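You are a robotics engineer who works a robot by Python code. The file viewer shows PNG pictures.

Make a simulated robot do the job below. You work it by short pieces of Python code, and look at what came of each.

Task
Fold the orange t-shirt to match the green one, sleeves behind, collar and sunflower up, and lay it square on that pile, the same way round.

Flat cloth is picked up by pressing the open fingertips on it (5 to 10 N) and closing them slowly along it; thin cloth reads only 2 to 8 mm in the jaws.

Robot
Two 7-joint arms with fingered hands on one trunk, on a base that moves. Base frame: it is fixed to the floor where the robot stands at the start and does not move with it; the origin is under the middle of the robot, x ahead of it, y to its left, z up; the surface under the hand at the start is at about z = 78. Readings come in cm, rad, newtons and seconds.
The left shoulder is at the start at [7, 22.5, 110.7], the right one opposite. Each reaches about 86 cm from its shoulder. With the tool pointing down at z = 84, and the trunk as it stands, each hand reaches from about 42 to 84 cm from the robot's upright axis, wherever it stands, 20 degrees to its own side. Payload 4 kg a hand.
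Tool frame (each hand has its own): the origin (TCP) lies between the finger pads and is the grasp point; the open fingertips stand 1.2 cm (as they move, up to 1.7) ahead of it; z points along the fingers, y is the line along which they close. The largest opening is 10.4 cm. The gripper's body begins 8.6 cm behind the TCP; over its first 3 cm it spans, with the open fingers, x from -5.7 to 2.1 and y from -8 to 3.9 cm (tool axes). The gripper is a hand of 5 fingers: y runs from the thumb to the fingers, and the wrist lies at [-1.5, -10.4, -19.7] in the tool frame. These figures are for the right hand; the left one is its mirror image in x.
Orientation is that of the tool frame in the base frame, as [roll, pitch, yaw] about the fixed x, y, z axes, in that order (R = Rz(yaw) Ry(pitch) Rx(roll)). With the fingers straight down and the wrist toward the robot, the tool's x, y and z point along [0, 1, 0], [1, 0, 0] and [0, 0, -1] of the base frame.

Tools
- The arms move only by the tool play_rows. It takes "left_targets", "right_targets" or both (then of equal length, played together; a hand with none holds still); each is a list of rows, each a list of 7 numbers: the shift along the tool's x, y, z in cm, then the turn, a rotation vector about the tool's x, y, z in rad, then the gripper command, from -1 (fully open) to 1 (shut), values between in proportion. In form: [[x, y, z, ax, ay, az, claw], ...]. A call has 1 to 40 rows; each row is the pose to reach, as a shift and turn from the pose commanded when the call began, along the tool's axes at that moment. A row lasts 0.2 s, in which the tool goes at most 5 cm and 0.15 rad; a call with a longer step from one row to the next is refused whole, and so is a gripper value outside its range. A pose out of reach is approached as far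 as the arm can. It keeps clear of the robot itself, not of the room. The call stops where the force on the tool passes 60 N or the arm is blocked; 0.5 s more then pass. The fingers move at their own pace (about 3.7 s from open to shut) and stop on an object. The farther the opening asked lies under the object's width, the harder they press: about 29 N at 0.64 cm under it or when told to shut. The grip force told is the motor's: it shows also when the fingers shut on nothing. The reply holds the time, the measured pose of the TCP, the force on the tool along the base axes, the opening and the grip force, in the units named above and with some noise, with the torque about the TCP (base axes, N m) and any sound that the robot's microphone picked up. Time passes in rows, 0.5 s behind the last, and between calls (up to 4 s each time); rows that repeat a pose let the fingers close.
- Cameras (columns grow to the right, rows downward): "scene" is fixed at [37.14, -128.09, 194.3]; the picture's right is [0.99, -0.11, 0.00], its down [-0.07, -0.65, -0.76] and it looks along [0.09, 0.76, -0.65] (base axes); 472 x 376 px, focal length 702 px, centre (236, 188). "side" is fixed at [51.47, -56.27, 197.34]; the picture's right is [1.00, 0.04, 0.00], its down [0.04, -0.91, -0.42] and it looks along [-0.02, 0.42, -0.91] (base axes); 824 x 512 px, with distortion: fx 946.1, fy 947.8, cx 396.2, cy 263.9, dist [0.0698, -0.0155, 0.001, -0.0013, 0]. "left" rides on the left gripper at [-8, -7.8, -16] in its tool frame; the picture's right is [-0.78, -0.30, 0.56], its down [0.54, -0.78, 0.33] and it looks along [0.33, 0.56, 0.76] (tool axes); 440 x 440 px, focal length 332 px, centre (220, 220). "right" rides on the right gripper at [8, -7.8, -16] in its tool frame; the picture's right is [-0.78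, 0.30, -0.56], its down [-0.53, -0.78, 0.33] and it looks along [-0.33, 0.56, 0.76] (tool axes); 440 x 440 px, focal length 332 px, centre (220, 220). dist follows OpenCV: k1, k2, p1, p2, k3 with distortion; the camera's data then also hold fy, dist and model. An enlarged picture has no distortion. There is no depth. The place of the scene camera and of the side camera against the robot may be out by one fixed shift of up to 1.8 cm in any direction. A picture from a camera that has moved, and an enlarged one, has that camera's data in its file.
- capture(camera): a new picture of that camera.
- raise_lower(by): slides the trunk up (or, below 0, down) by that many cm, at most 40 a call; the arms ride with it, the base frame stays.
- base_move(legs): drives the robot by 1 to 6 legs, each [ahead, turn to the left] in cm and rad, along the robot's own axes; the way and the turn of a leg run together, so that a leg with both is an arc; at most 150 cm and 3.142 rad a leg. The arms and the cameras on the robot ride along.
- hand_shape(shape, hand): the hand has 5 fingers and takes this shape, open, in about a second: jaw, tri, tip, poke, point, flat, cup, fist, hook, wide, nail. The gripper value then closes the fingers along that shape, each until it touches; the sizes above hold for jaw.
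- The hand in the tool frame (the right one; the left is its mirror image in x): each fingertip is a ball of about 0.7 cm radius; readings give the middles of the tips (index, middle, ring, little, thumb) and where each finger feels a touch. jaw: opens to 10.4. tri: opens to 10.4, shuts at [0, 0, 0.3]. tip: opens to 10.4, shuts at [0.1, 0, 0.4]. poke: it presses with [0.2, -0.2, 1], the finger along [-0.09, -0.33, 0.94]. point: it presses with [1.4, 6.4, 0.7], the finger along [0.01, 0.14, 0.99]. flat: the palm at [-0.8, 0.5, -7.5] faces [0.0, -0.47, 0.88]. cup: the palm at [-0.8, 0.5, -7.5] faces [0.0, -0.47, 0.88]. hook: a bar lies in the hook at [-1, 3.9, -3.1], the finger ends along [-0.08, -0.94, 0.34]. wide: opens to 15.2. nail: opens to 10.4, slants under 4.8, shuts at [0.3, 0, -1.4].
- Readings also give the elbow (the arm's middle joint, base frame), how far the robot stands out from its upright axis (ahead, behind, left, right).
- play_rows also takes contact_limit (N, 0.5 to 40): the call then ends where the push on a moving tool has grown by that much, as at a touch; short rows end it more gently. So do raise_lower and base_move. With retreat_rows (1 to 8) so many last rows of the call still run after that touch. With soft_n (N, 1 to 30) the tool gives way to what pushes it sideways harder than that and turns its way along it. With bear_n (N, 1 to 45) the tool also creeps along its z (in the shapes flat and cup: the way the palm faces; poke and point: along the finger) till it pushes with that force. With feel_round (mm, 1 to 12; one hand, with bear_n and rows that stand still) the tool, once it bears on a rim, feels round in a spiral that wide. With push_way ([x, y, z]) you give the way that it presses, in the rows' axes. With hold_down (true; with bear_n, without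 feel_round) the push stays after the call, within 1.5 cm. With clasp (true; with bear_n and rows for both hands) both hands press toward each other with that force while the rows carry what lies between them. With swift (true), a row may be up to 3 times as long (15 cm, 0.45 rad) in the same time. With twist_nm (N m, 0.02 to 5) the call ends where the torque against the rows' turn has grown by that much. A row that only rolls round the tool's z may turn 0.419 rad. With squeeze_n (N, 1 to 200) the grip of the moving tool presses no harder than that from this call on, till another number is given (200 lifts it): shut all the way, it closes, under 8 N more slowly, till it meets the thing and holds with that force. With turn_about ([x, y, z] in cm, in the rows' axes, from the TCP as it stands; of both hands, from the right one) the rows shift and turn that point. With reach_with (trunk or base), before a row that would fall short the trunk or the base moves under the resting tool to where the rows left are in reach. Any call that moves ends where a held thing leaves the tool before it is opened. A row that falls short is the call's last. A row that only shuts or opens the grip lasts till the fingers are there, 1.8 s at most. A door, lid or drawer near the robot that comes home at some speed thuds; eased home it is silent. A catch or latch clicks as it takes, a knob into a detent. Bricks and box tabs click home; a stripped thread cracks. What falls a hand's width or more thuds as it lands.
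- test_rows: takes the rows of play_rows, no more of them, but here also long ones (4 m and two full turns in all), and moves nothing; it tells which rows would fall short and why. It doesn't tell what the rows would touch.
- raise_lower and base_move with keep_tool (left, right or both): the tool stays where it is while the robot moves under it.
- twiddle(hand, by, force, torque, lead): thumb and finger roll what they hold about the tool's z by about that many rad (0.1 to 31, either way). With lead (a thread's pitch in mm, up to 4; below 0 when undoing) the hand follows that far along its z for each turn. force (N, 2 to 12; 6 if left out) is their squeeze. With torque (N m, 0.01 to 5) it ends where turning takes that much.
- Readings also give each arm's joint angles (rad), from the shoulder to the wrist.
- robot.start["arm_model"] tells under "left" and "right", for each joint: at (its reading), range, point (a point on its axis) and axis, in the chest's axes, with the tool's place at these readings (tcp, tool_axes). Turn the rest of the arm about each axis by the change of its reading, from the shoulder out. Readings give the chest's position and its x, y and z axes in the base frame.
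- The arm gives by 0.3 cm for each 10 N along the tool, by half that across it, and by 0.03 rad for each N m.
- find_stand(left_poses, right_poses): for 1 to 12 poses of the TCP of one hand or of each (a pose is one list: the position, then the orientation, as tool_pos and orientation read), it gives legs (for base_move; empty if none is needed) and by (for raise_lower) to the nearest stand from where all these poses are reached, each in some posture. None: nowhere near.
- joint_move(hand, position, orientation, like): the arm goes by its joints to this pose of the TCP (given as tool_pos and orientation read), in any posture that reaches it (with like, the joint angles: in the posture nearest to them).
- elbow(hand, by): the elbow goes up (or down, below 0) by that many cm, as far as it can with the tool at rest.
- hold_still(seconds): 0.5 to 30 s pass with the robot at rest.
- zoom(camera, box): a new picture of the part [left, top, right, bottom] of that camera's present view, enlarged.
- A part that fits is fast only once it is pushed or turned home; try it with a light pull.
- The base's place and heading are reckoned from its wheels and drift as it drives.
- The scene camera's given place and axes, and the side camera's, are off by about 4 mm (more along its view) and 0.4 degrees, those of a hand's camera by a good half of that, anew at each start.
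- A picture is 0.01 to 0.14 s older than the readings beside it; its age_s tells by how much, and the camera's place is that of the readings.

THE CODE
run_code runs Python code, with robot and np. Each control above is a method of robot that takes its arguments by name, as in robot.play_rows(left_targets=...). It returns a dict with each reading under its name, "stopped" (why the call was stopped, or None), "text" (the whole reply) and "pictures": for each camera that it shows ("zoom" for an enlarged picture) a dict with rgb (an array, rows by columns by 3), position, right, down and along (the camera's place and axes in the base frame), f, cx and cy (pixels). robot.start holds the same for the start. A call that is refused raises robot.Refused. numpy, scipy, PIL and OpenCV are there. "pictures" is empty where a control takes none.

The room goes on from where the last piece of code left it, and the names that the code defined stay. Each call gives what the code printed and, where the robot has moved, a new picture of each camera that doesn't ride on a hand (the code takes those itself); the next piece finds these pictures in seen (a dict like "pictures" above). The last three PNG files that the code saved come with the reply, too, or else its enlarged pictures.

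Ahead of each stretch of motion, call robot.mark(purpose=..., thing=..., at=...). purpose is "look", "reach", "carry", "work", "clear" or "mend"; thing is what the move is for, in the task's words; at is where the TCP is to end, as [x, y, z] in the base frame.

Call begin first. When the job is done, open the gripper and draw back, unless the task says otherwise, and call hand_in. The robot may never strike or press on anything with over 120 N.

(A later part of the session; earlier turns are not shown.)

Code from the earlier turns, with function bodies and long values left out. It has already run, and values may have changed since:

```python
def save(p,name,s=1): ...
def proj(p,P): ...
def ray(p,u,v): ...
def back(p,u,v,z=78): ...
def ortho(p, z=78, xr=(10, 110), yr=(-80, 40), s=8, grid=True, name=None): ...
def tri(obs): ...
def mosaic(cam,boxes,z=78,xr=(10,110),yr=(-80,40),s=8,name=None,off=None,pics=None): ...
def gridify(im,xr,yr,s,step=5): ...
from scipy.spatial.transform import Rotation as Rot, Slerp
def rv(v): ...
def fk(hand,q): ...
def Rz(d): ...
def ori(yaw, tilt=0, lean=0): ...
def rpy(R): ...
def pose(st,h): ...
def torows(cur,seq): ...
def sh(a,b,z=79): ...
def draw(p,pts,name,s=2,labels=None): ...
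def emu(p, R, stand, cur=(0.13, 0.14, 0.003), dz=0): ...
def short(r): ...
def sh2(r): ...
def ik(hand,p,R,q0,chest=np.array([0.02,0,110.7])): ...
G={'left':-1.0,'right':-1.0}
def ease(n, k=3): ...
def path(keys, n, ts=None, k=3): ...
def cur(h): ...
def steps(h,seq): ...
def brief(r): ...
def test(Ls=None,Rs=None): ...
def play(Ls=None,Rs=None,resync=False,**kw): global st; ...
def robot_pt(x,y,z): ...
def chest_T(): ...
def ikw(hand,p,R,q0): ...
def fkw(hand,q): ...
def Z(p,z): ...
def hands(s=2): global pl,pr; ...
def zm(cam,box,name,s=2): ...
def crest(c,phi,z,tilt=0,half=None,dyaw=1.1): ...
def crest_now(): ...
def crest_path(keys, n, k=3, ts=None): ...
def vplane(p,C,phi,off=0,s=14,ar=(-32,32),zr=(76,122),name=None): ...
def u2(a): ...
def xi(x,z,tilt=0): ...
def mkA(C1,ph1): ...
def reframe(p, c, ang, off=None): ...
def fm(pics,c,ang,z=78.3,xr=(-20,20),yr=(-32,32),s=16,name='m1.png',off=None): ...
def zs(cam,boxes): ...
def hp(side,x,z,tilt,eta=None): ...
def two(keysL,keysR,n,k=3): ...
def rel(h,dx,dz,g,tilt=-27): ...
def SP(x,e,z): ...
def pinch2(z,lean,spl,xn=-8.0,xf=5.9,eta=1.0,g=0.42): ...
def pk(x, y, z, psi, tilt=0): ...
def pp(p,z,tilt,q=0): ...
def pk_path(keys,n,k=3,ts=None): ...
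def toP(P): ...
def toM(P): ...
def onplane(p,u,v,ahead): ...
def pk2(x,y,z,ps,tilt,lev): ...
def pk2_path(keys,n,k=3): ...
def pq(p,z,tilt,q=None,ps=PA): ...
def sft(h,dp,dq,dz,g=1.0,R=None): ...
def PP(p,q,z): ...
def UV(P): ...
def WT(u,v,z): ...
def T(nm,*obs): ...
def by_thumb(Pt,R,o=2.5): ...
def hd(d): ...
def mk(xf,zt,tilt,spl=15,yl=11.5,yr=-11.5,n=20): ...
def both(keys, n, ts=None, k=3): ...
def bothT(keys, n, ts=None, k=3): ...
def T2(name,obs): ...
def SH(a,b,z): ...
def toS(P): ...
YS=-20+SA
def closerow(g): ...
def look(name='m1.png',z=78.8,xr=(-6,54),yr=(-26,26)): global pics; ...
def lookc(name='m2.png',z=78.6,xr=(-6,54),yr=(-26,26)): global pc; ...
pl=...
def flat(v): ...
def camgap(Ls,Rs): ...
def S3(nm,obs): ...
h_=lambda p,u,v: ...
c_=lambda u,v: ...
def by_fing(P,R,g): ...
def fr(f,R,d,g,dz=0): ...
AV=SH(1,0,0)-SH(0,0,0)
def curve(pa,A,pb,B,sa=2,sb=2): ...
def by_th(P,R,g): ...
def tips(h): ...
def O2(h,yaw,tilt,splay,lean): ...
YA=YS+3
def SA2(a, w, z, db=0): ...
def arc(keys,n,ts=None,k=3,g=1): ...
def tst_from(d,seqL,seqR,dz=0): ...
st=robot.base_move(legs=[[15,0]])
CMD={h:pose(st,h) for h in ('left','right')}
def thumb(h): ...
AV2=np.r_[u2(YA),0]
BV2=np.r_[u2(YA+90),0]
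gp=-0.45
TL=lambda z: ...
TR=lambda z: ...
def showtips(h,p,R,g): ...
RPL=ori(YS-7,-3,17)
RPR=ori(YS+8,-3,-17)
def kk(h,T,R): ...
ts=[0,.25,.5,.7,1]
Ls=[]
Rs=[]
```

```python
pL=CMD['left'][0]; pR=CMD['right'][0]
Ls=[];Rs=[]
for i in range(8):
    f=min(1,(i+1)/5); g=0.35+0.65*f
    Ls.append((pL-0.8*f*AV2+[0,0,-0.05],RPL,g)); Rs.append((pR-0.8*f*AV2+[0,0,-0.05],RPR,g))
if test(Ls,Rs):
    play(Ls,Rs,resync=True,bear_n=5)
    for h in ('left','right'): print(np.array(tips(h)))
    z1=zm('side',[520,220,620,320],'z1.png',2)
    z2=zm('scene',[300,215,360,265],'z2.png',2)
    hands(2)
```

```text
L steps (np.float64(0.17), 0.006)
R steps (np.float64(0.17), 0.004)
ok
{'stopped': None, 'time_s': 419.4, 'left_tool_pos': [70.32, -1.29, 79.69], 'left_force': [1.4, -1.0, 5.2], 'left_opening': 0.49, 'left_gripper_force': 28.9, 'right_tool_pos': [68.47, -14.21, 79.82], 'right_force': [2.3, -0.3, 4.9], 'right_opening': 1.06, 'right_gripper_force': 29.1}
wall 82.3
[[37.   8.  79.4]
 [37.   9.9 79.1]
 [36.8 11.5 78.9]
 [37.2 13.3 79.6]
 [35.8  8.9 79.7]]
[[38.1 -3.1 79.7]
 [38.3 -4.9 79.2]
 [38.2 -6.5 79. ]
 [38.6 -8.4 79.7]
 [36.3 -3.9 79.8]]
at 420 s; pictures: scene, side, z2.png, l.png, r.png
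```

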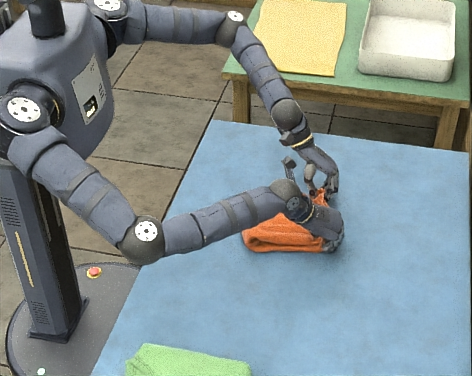

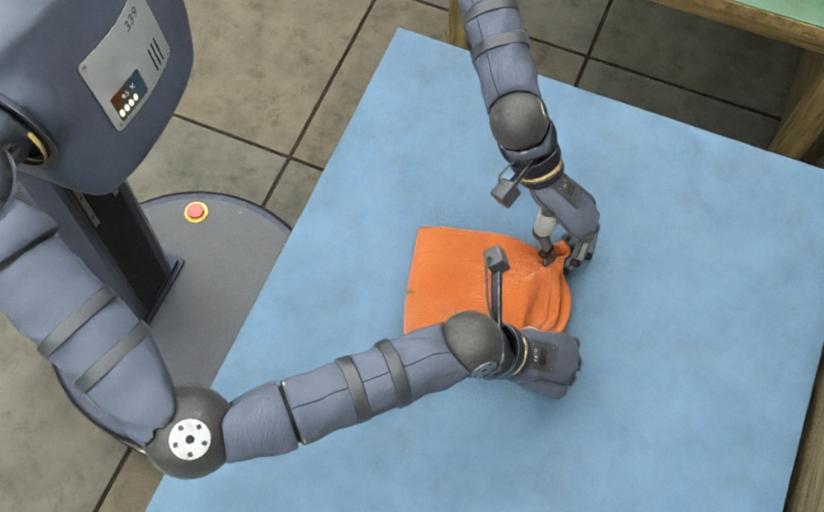

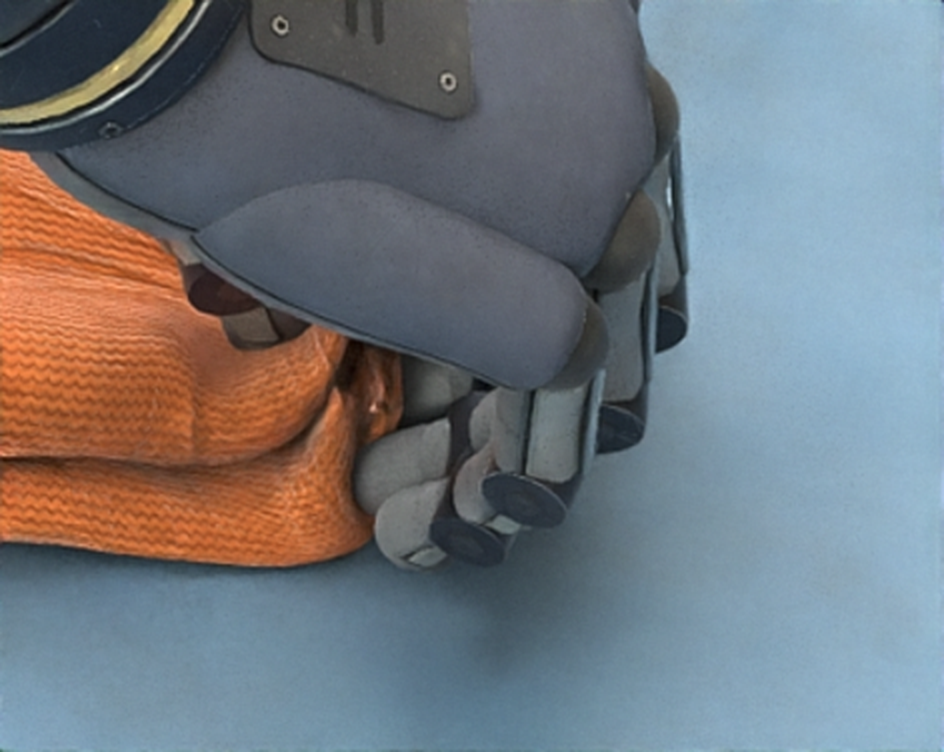

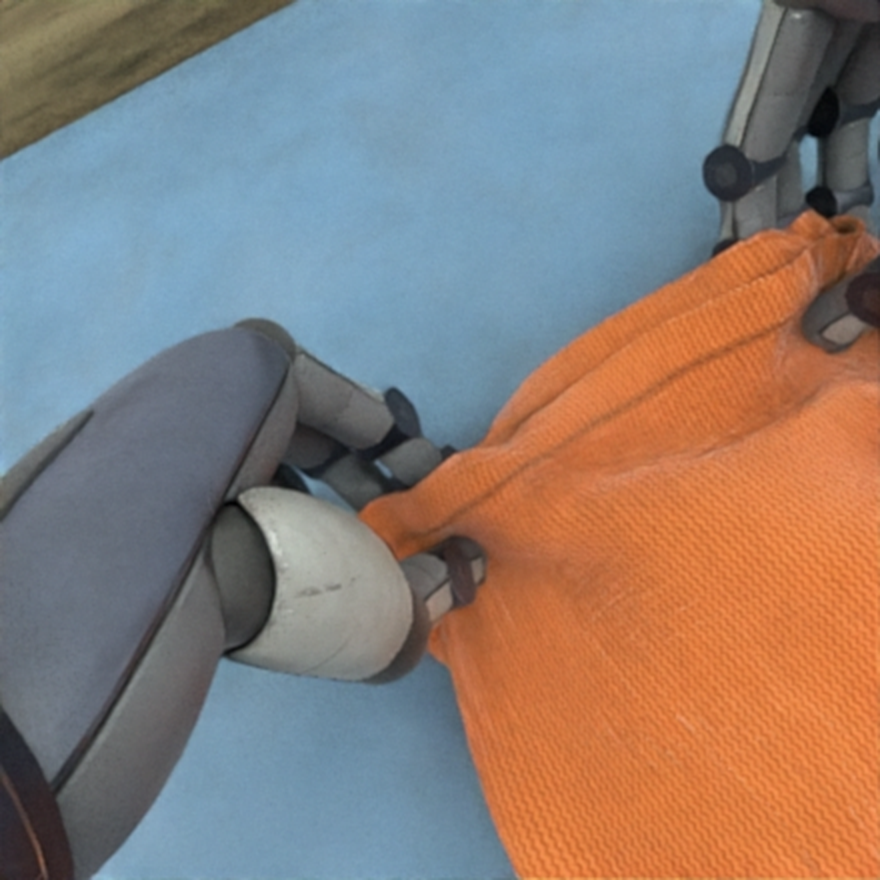

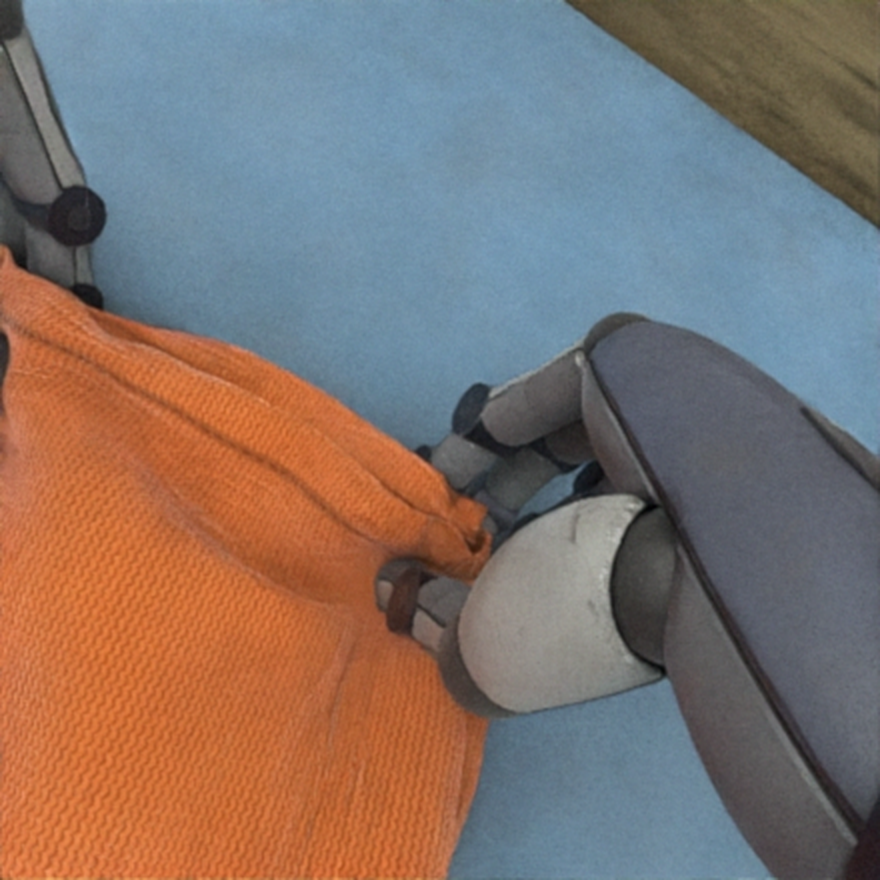

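```python
pL=CMD['left'][0]; pR=CMD['right'][0]
def rel(keys,n,ts=None,k=3):
    # keys: (da, db, dz, tilt, splay, lean, dw)
    KL=[(*CMD['left'],G['left'])]+[(pL+da*AV2+(db+dw)*BV2+[0,0,dz],O2('left',YA,t,s,l),1) for da,db,dz,t,s,l,dw in keys]
    KR=[(*CMD['right'],G['right'])]+[(pR+da*AV2+(db-dw)*BV2+[0,0,dz],O2('right',YA,t,s,l),1) for da,db,dz,t,s,l,dw in keys]
    if ts is None:
        P=np.array([(a[0]+b[0])/2 for a,b in zip(KL,KR)]); d=np.linalg.norm(np.diff(P,axis=0),axis=1); ts=np.r_[0,np.cumsum(d)]/d.sum()
    return path(KL,n,ts,k),path(KR,n,ts,k)
Ls,Rs=rel([(-0.3,0,3.5,-3,8,17,0),(-2.5,0,9,-1,8,17,0.1)],9,k=2)
print(camgap(Ls,Rs))
if test(Ls,Rs):
    robot.mark(purpose='carry',thing='folded orange t-shirt (to the pile)',at=list(map(float,PP(-19,-6.5,85))))
    play(Ls,Rs)
    z1=zm('side',[480,180,620,340],'z1.png',2)
    z2=zm('scene',[235,160,365,265],'z2.png',2)
    z3=zm('right',[0,100,300,400],'z3.png',2)
```

```text
8.95877396513873
L steps (np.float64(1.38), 0.012)
R steps (np.float64(1.38), 0.019)
ok
left off by [ 0.   -0.03 -0.27]
right off by [-0.02 -0.02 -0.32]
{'stopped': None, 'time_s': 422.0, 'left_tool_pos': [67.88, -0.79, 88.42], 'left_force': [-0.2, -1.6, -0.3], 'left_opening': 0.49, 'left_gripper_force': 13.2, 'right_tool_pos': [65.97, -13.89, 88.5], 'right_force': [-0.2, 0.1, 0.2], 'right_opening': 0.91, 'right_gripper_force': 29.1}
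wall 64.0
at 422 s; pictures: scene, side, z1.png, z2.png, z3.png
```

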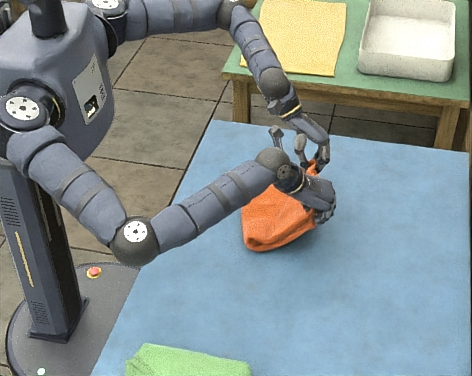

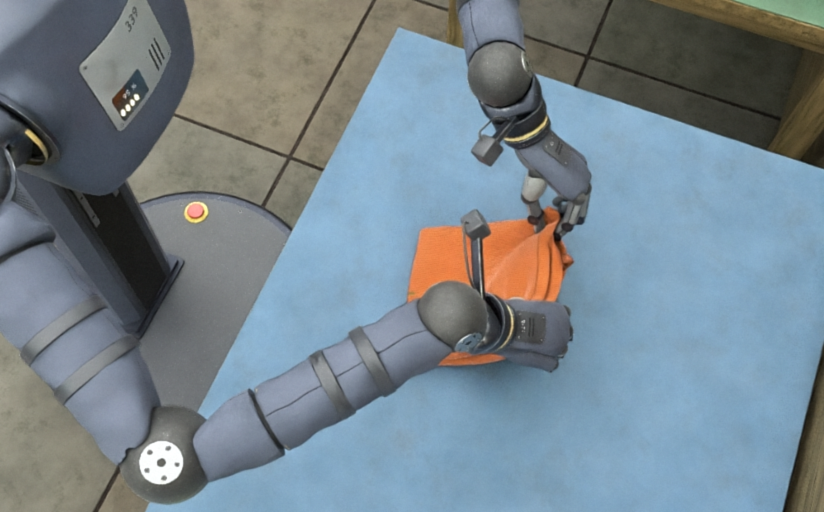

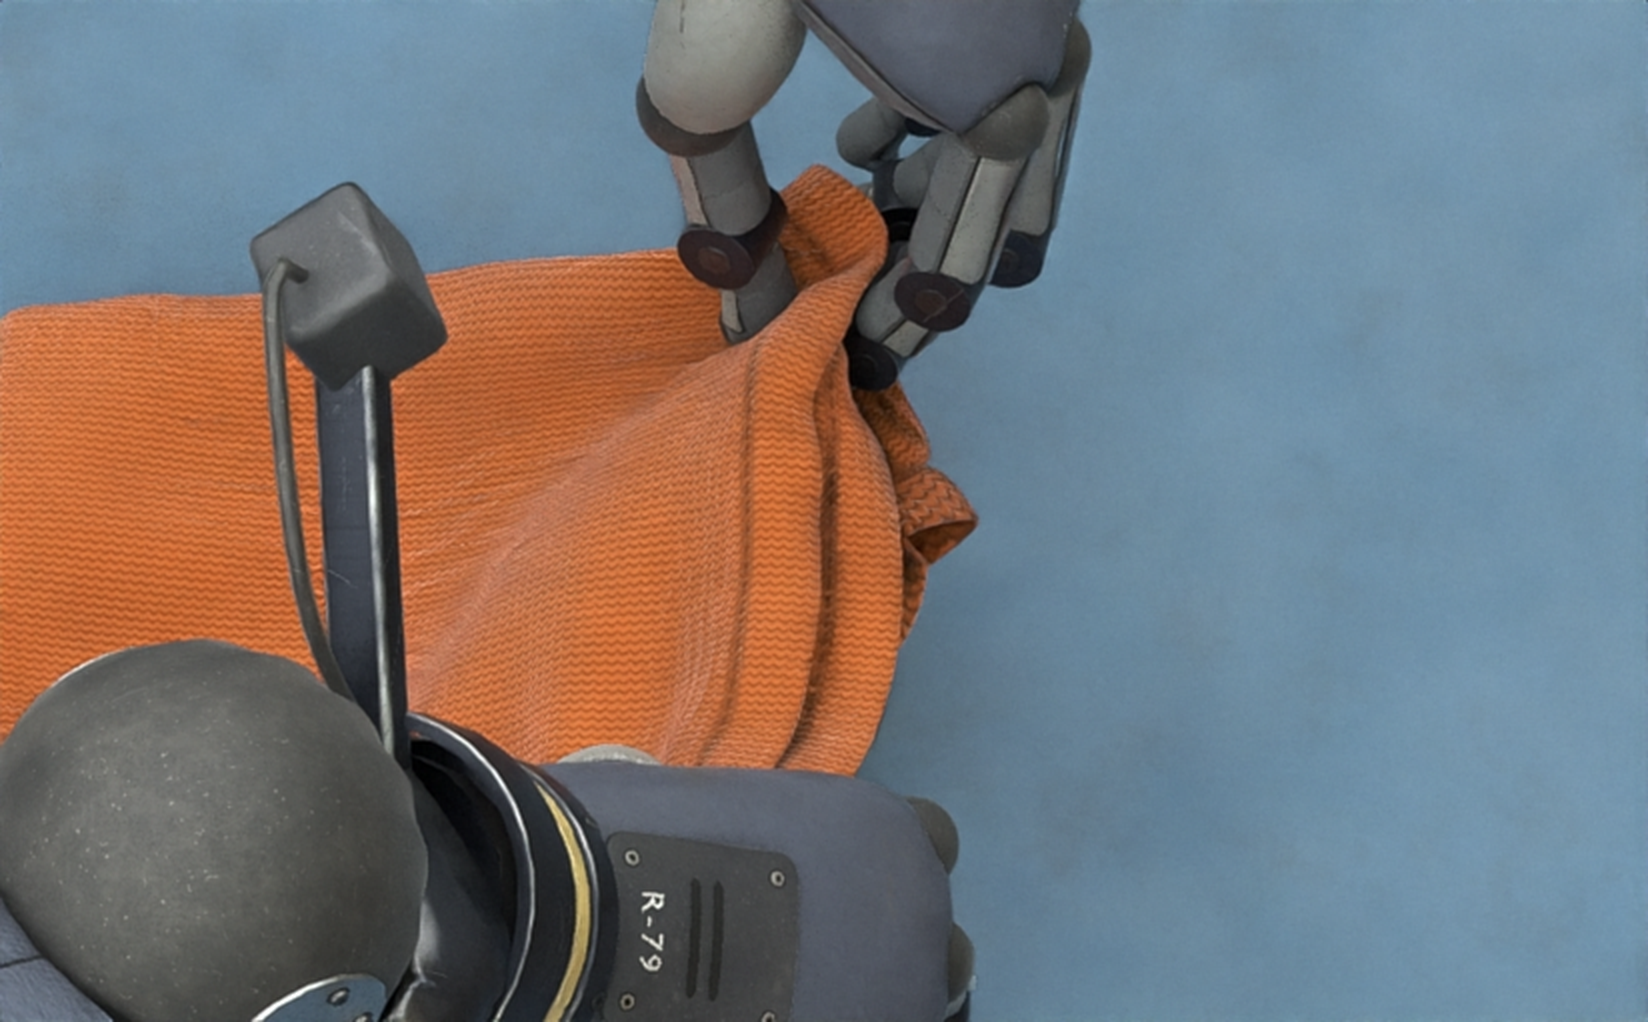

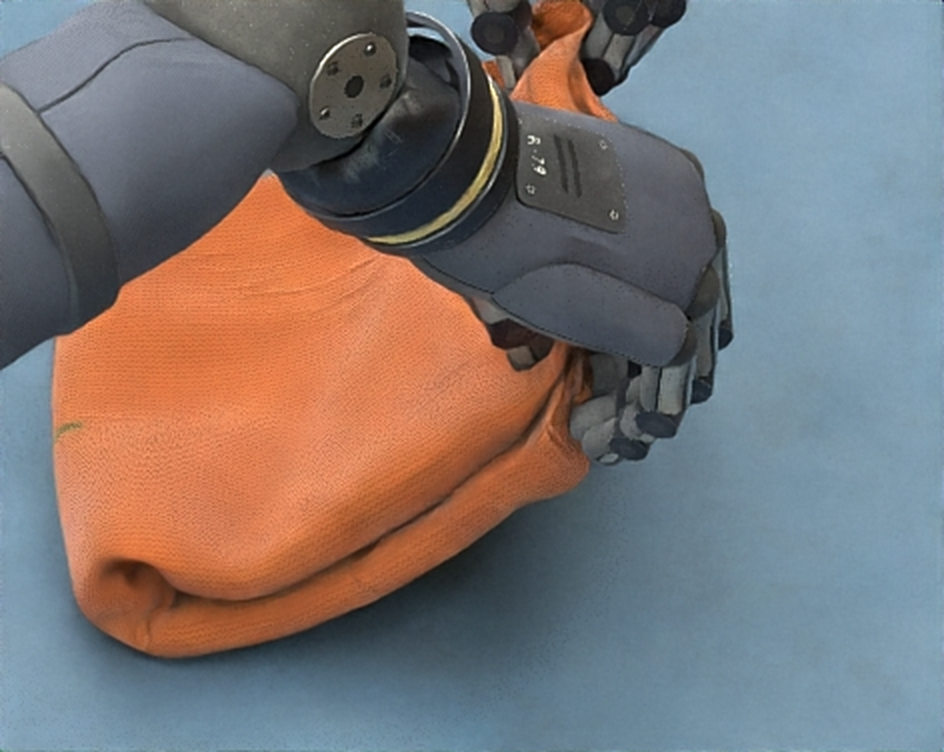

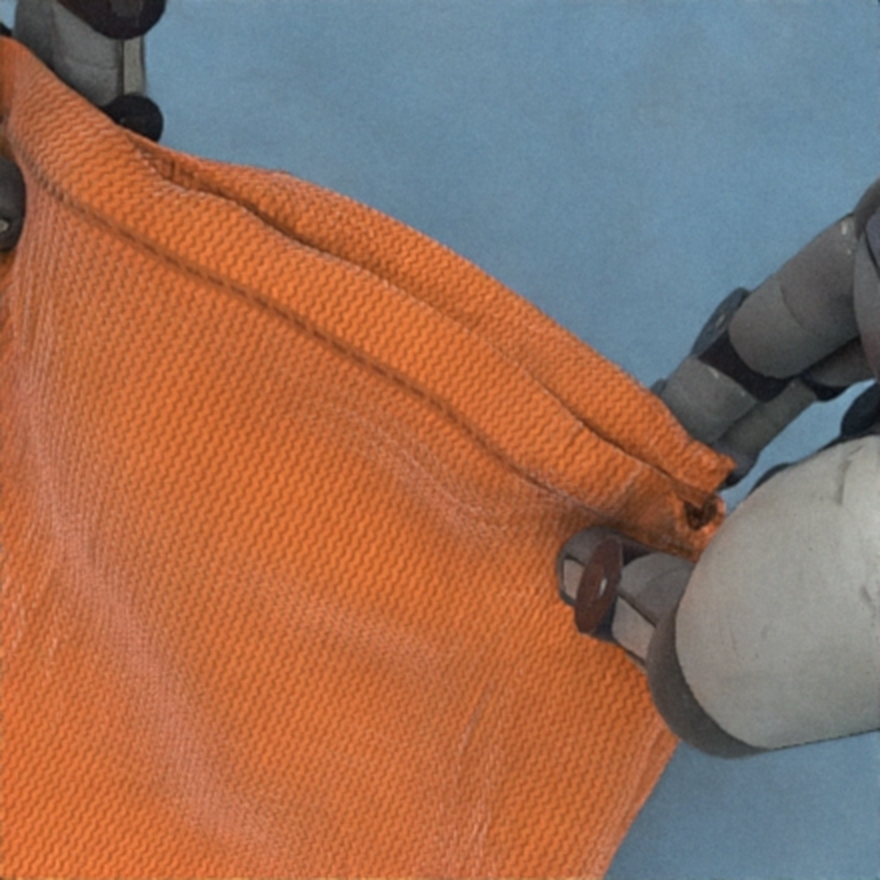

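```python
for z in (79.5,82,84,86,88): print(z,toS(back(z1,978/2,520/2,z)))
hands(2)
z4=zm('side',[540,215,590,285],'z4.png',2)
print(st['text'][:700])
```

```text
79.5 [38.7 10.4]
82 [38.5  9.2]
84 [38.4  8.2]
86 [38.2  7.2]
88 [38.1  6.2]
time_s: 422.0
left_tool_pos: [67.88, -0.79, 88.42]
left_orientation: [-3.118, 0.298, 1.262]
left_force: [-0.2, -1.6, -0.3]
left_torque: [0.22, 0.18, -0.03]
left_opening: 0.49
left_gripper_force: 13.2
left_shape: jaw
left_fingertips: [[-0.69, 1.31, 0.54], [1.1, 0.86, 0.29], [2.74, 0.48, 0.02], [4.29, 0.67, -1.18], [-0.07, -0.07, 0.02]]
left_joint angles: [1.401, 0.707, -1.592, 1.758, 0.902, -0.983, 1.382]
left_elbow: [53.7, 39.3, 110.6]
right_tool_pos: [65.97, -13.89, 88.5]
right_orientation: [-3.114, -0.298, 1.526]
right_force: [-0.2, 0.1, 0.2]
right_torque: [-0.12, -0.11, 0.08]
right_opening: 0.91
right_gripper_force: 29.1
right_shape: jaw
right_fingertips: [[0.07, 1.22, 0.26], [-0.99, 1.27
at 422 s; pictures: l.png, r.png, z4.png
```

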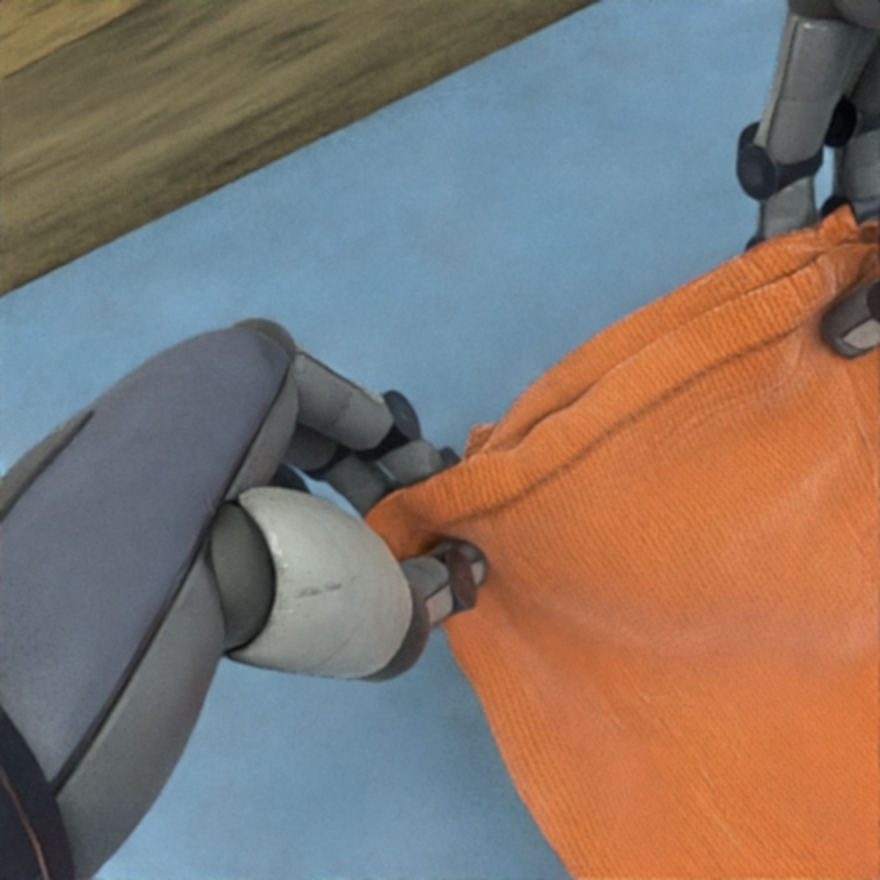

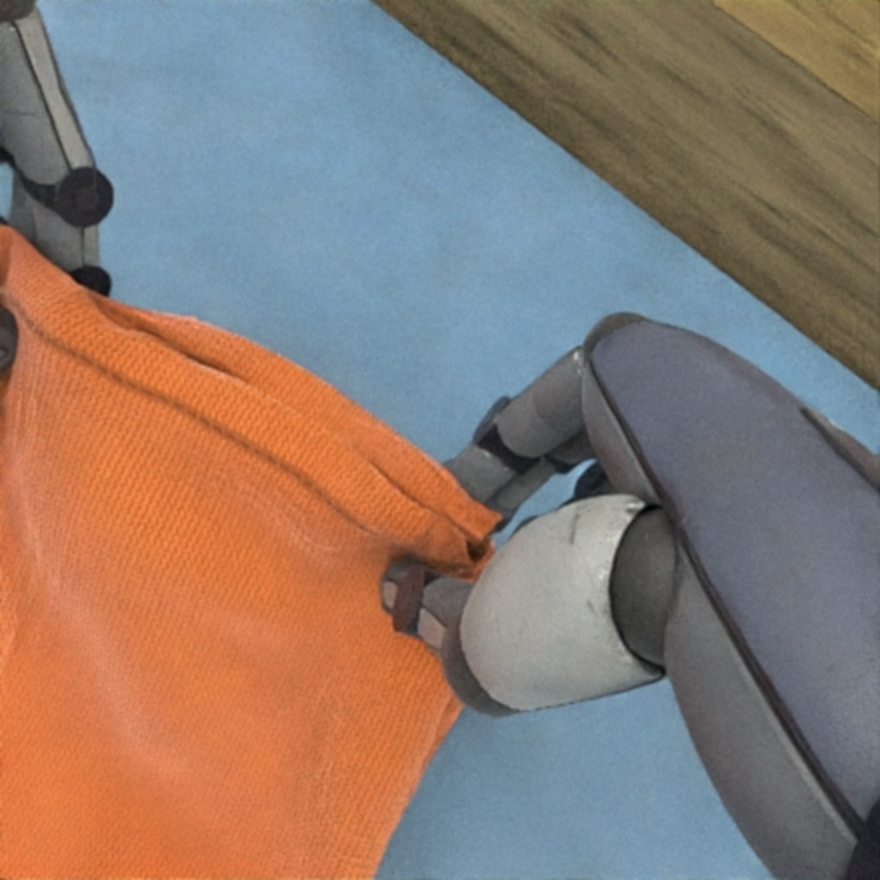

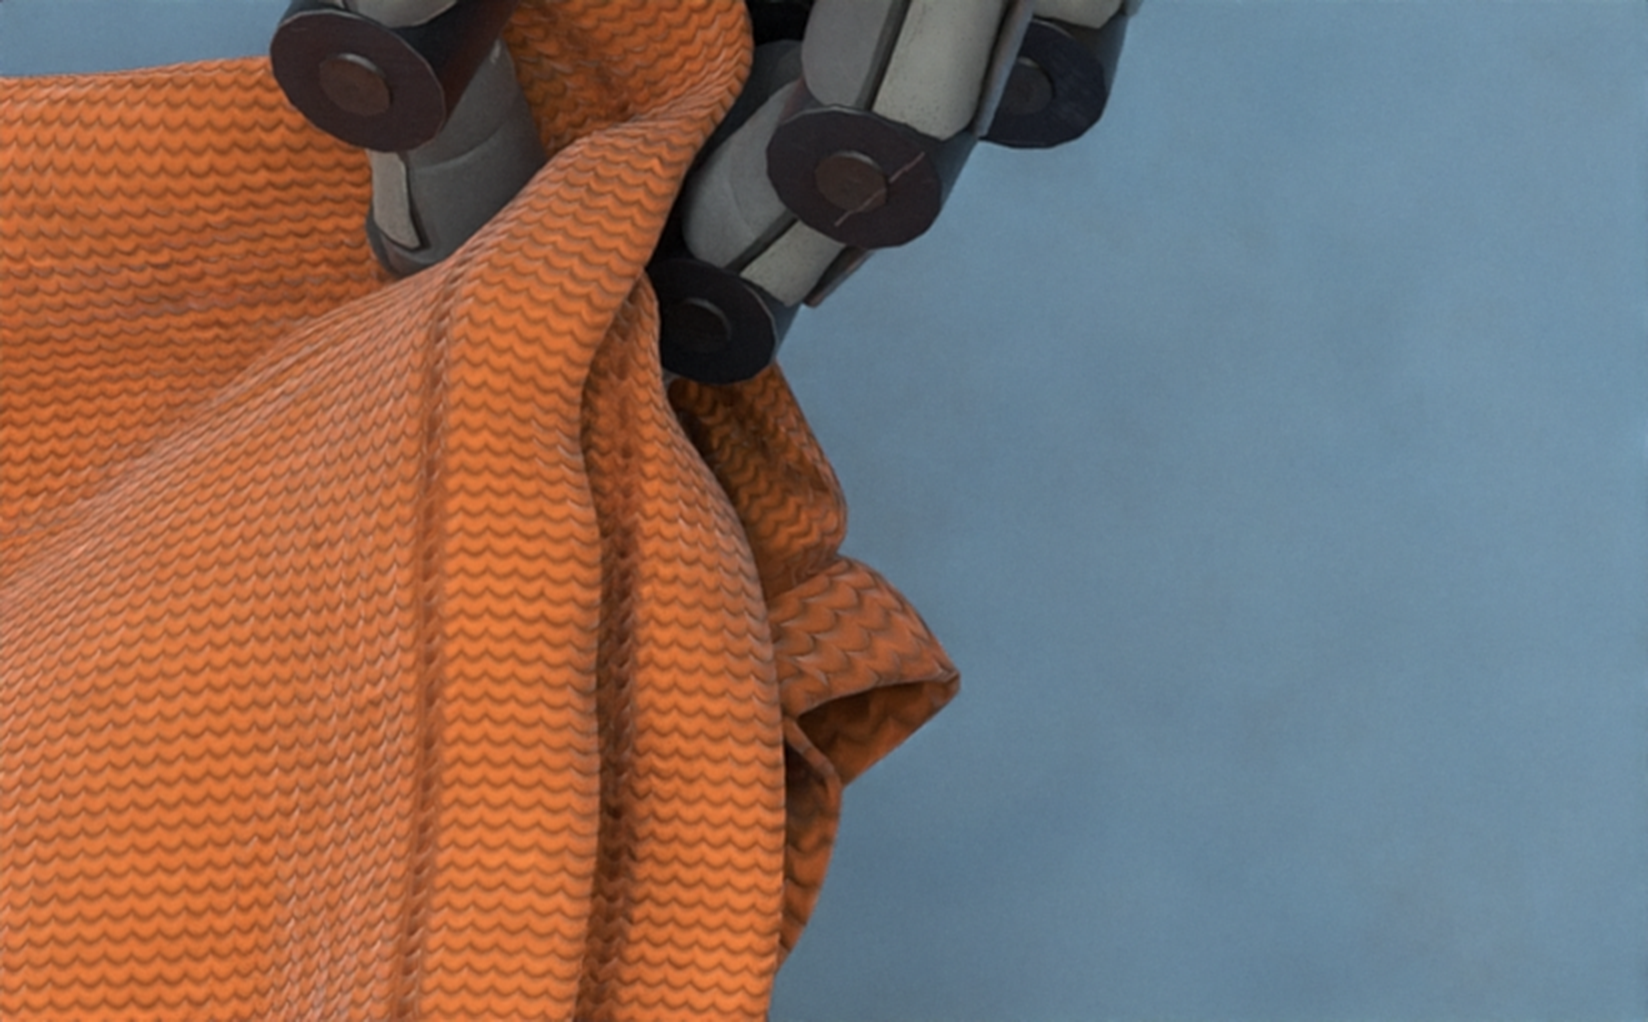

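```python
z5=zm('left',[210,190,290,270],'z5.png',2)
S3('collar L',[h_(z4,960,682),h_(pl,473,428)])
print(toS(CMD['left'][0]),CMD['left'][0][2]); print(np.array(tips('left')))
```

```text
collar L [38.1  6.6] z 86.93 [0.12 0.12]
[33.4  8.9] 88.69
[[34.6  7.9 88.1]
 [34.3  9.8 87.8]
 [34.1 11.4 87.6]
 [34.4 13.2 88.3]
 [33.3  8.8 88.4]]
at 422 s; pictures: z5.png
```

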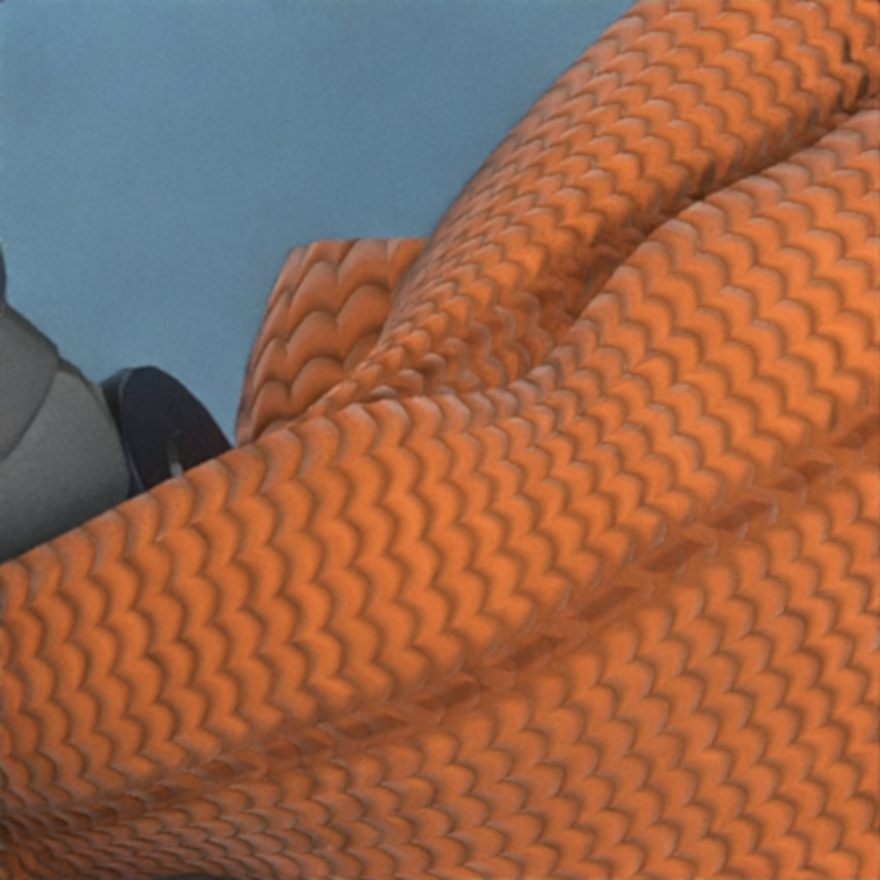

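```python
Ls,Rs=rel([(-6.5,0,14,3,8,17,0.1),(-12,0,18.3,8,9,17,0.1)],9,k=2)
print(camgap(Ls,Rs))
if test(Ls,Rs):
    play(Ls,Rs)
    print(np.array(tips('left')))
    z1=zm('side',[400,150,560,340],'z1.png',2)
    z2=zm('scene',[215,120,345,265],'z2.png',2)
    hands(2)
```

```text
9.539661315417517
L steps (np.float64(1.92), 0.024)
R steps (np.float64(1.92), 0.024)
ok
left off by [ 0.1   0.06 -0.25]
right off by [ 0.07  0.04 -0.33]
{'stopped': None, 'time_s': 424.6, 'left_tool_pos': [58.62, 0.95, 97.74], 'left_force': [0.7, 0.8, -3.2], 'left_opening': 0.38, 'left_gripper_force': 12.9, 'right_tool_pos': [56.7, -12.18, 97.79], 'right_force': [-0.4, 1.3, 0.1], 'right_opening': 0.61, 'right_gripper_force': 29.5}
wall 62.3
[[25.3  7.6 97.6]
 [25.   9.3 97.3]
 [24.8 11.  97. ]
 [25.1 12.8 97.7]
 [23.8  8.4 97.6]]
at 426 s; pictures: scene, side, z2.png, l.png, r.png
```

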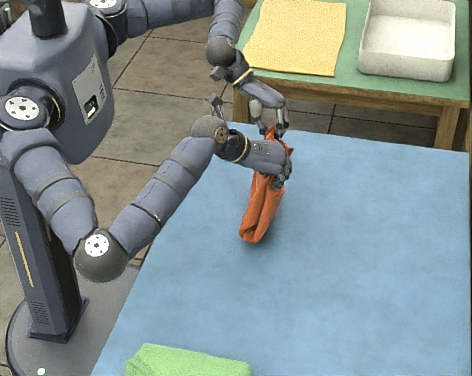

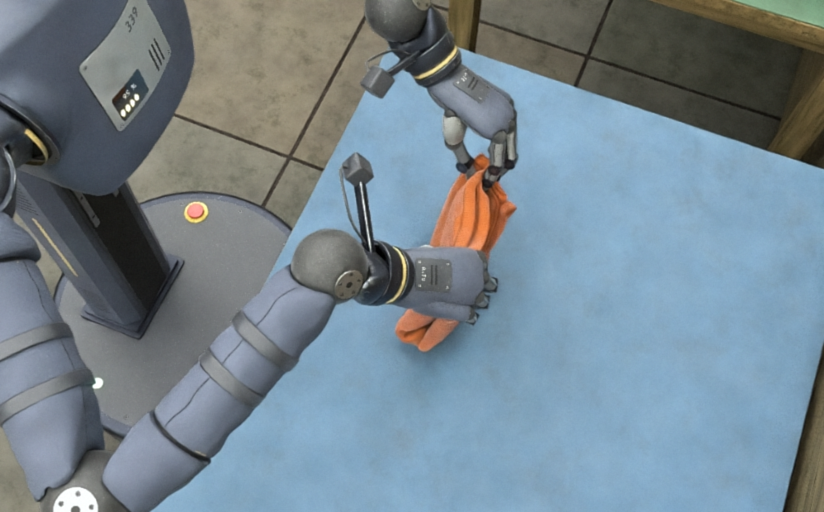

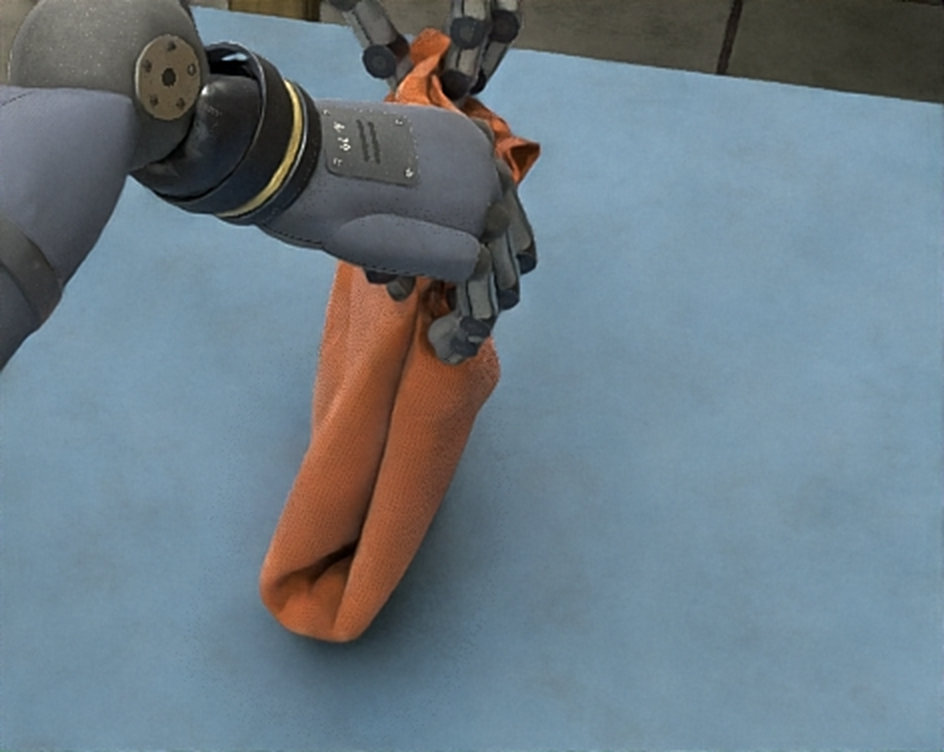

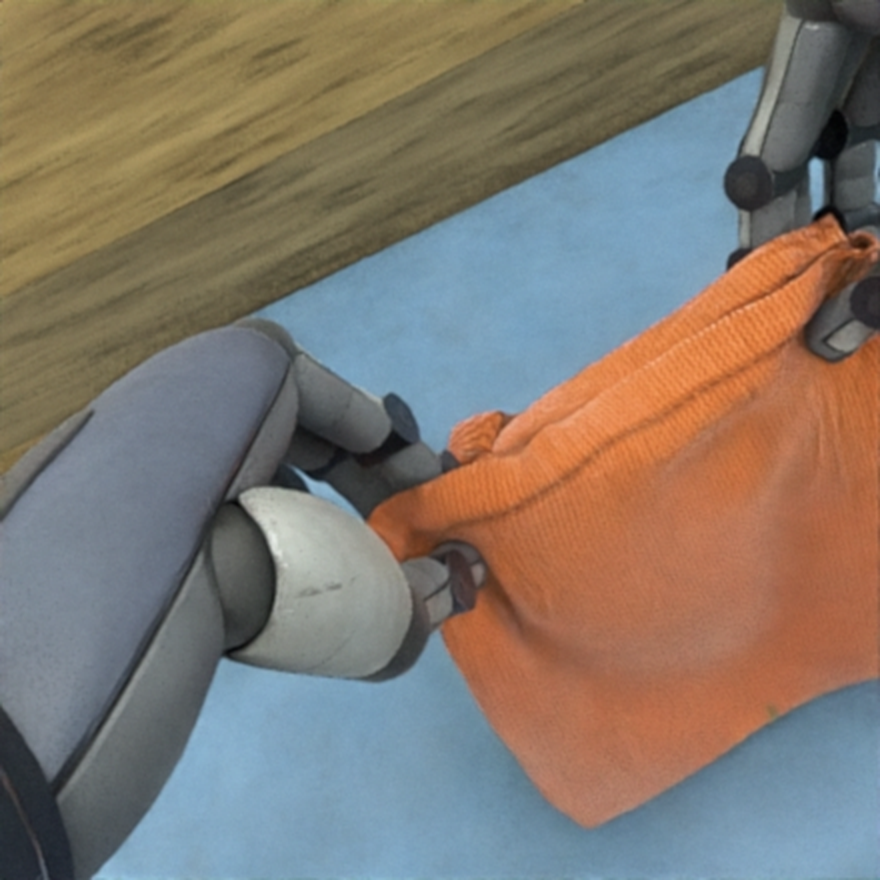

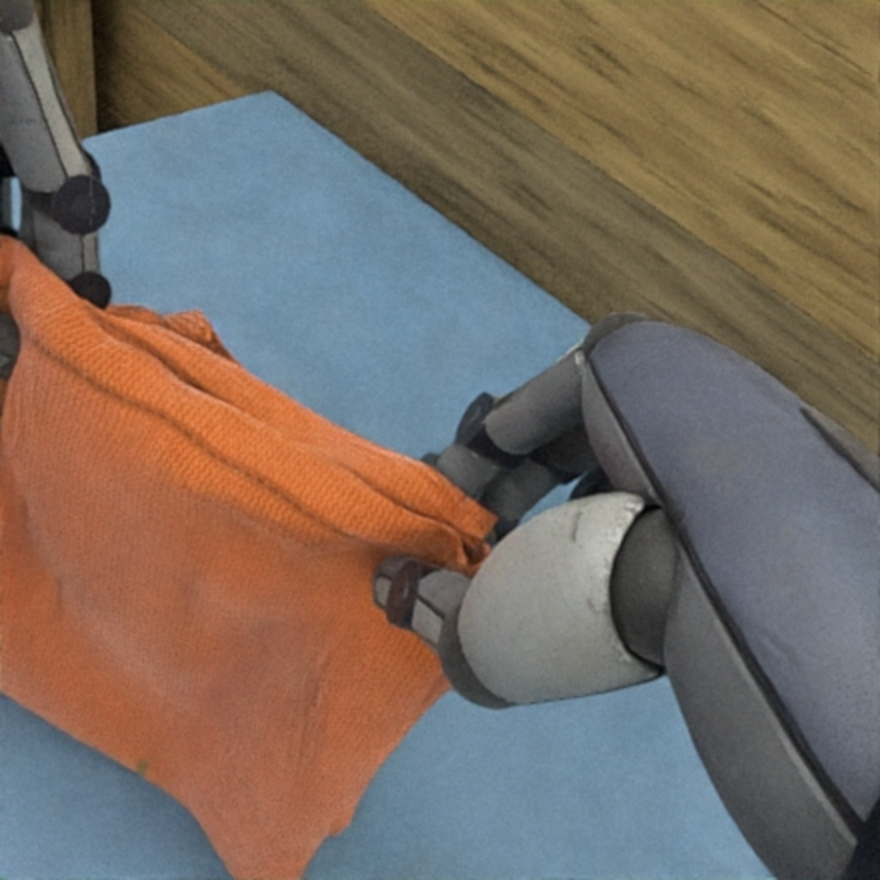

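```python
z1=zm('side',[440,150,530,260],'z1.png',2)
z2=zm('scene',[255,115,305,165],'z2.png',2)
z3=zm('side',[380,260,500,360],'z3.png',2)
```

```text
at 432 s; pictures: z1.png, z2.png, z3.png
```

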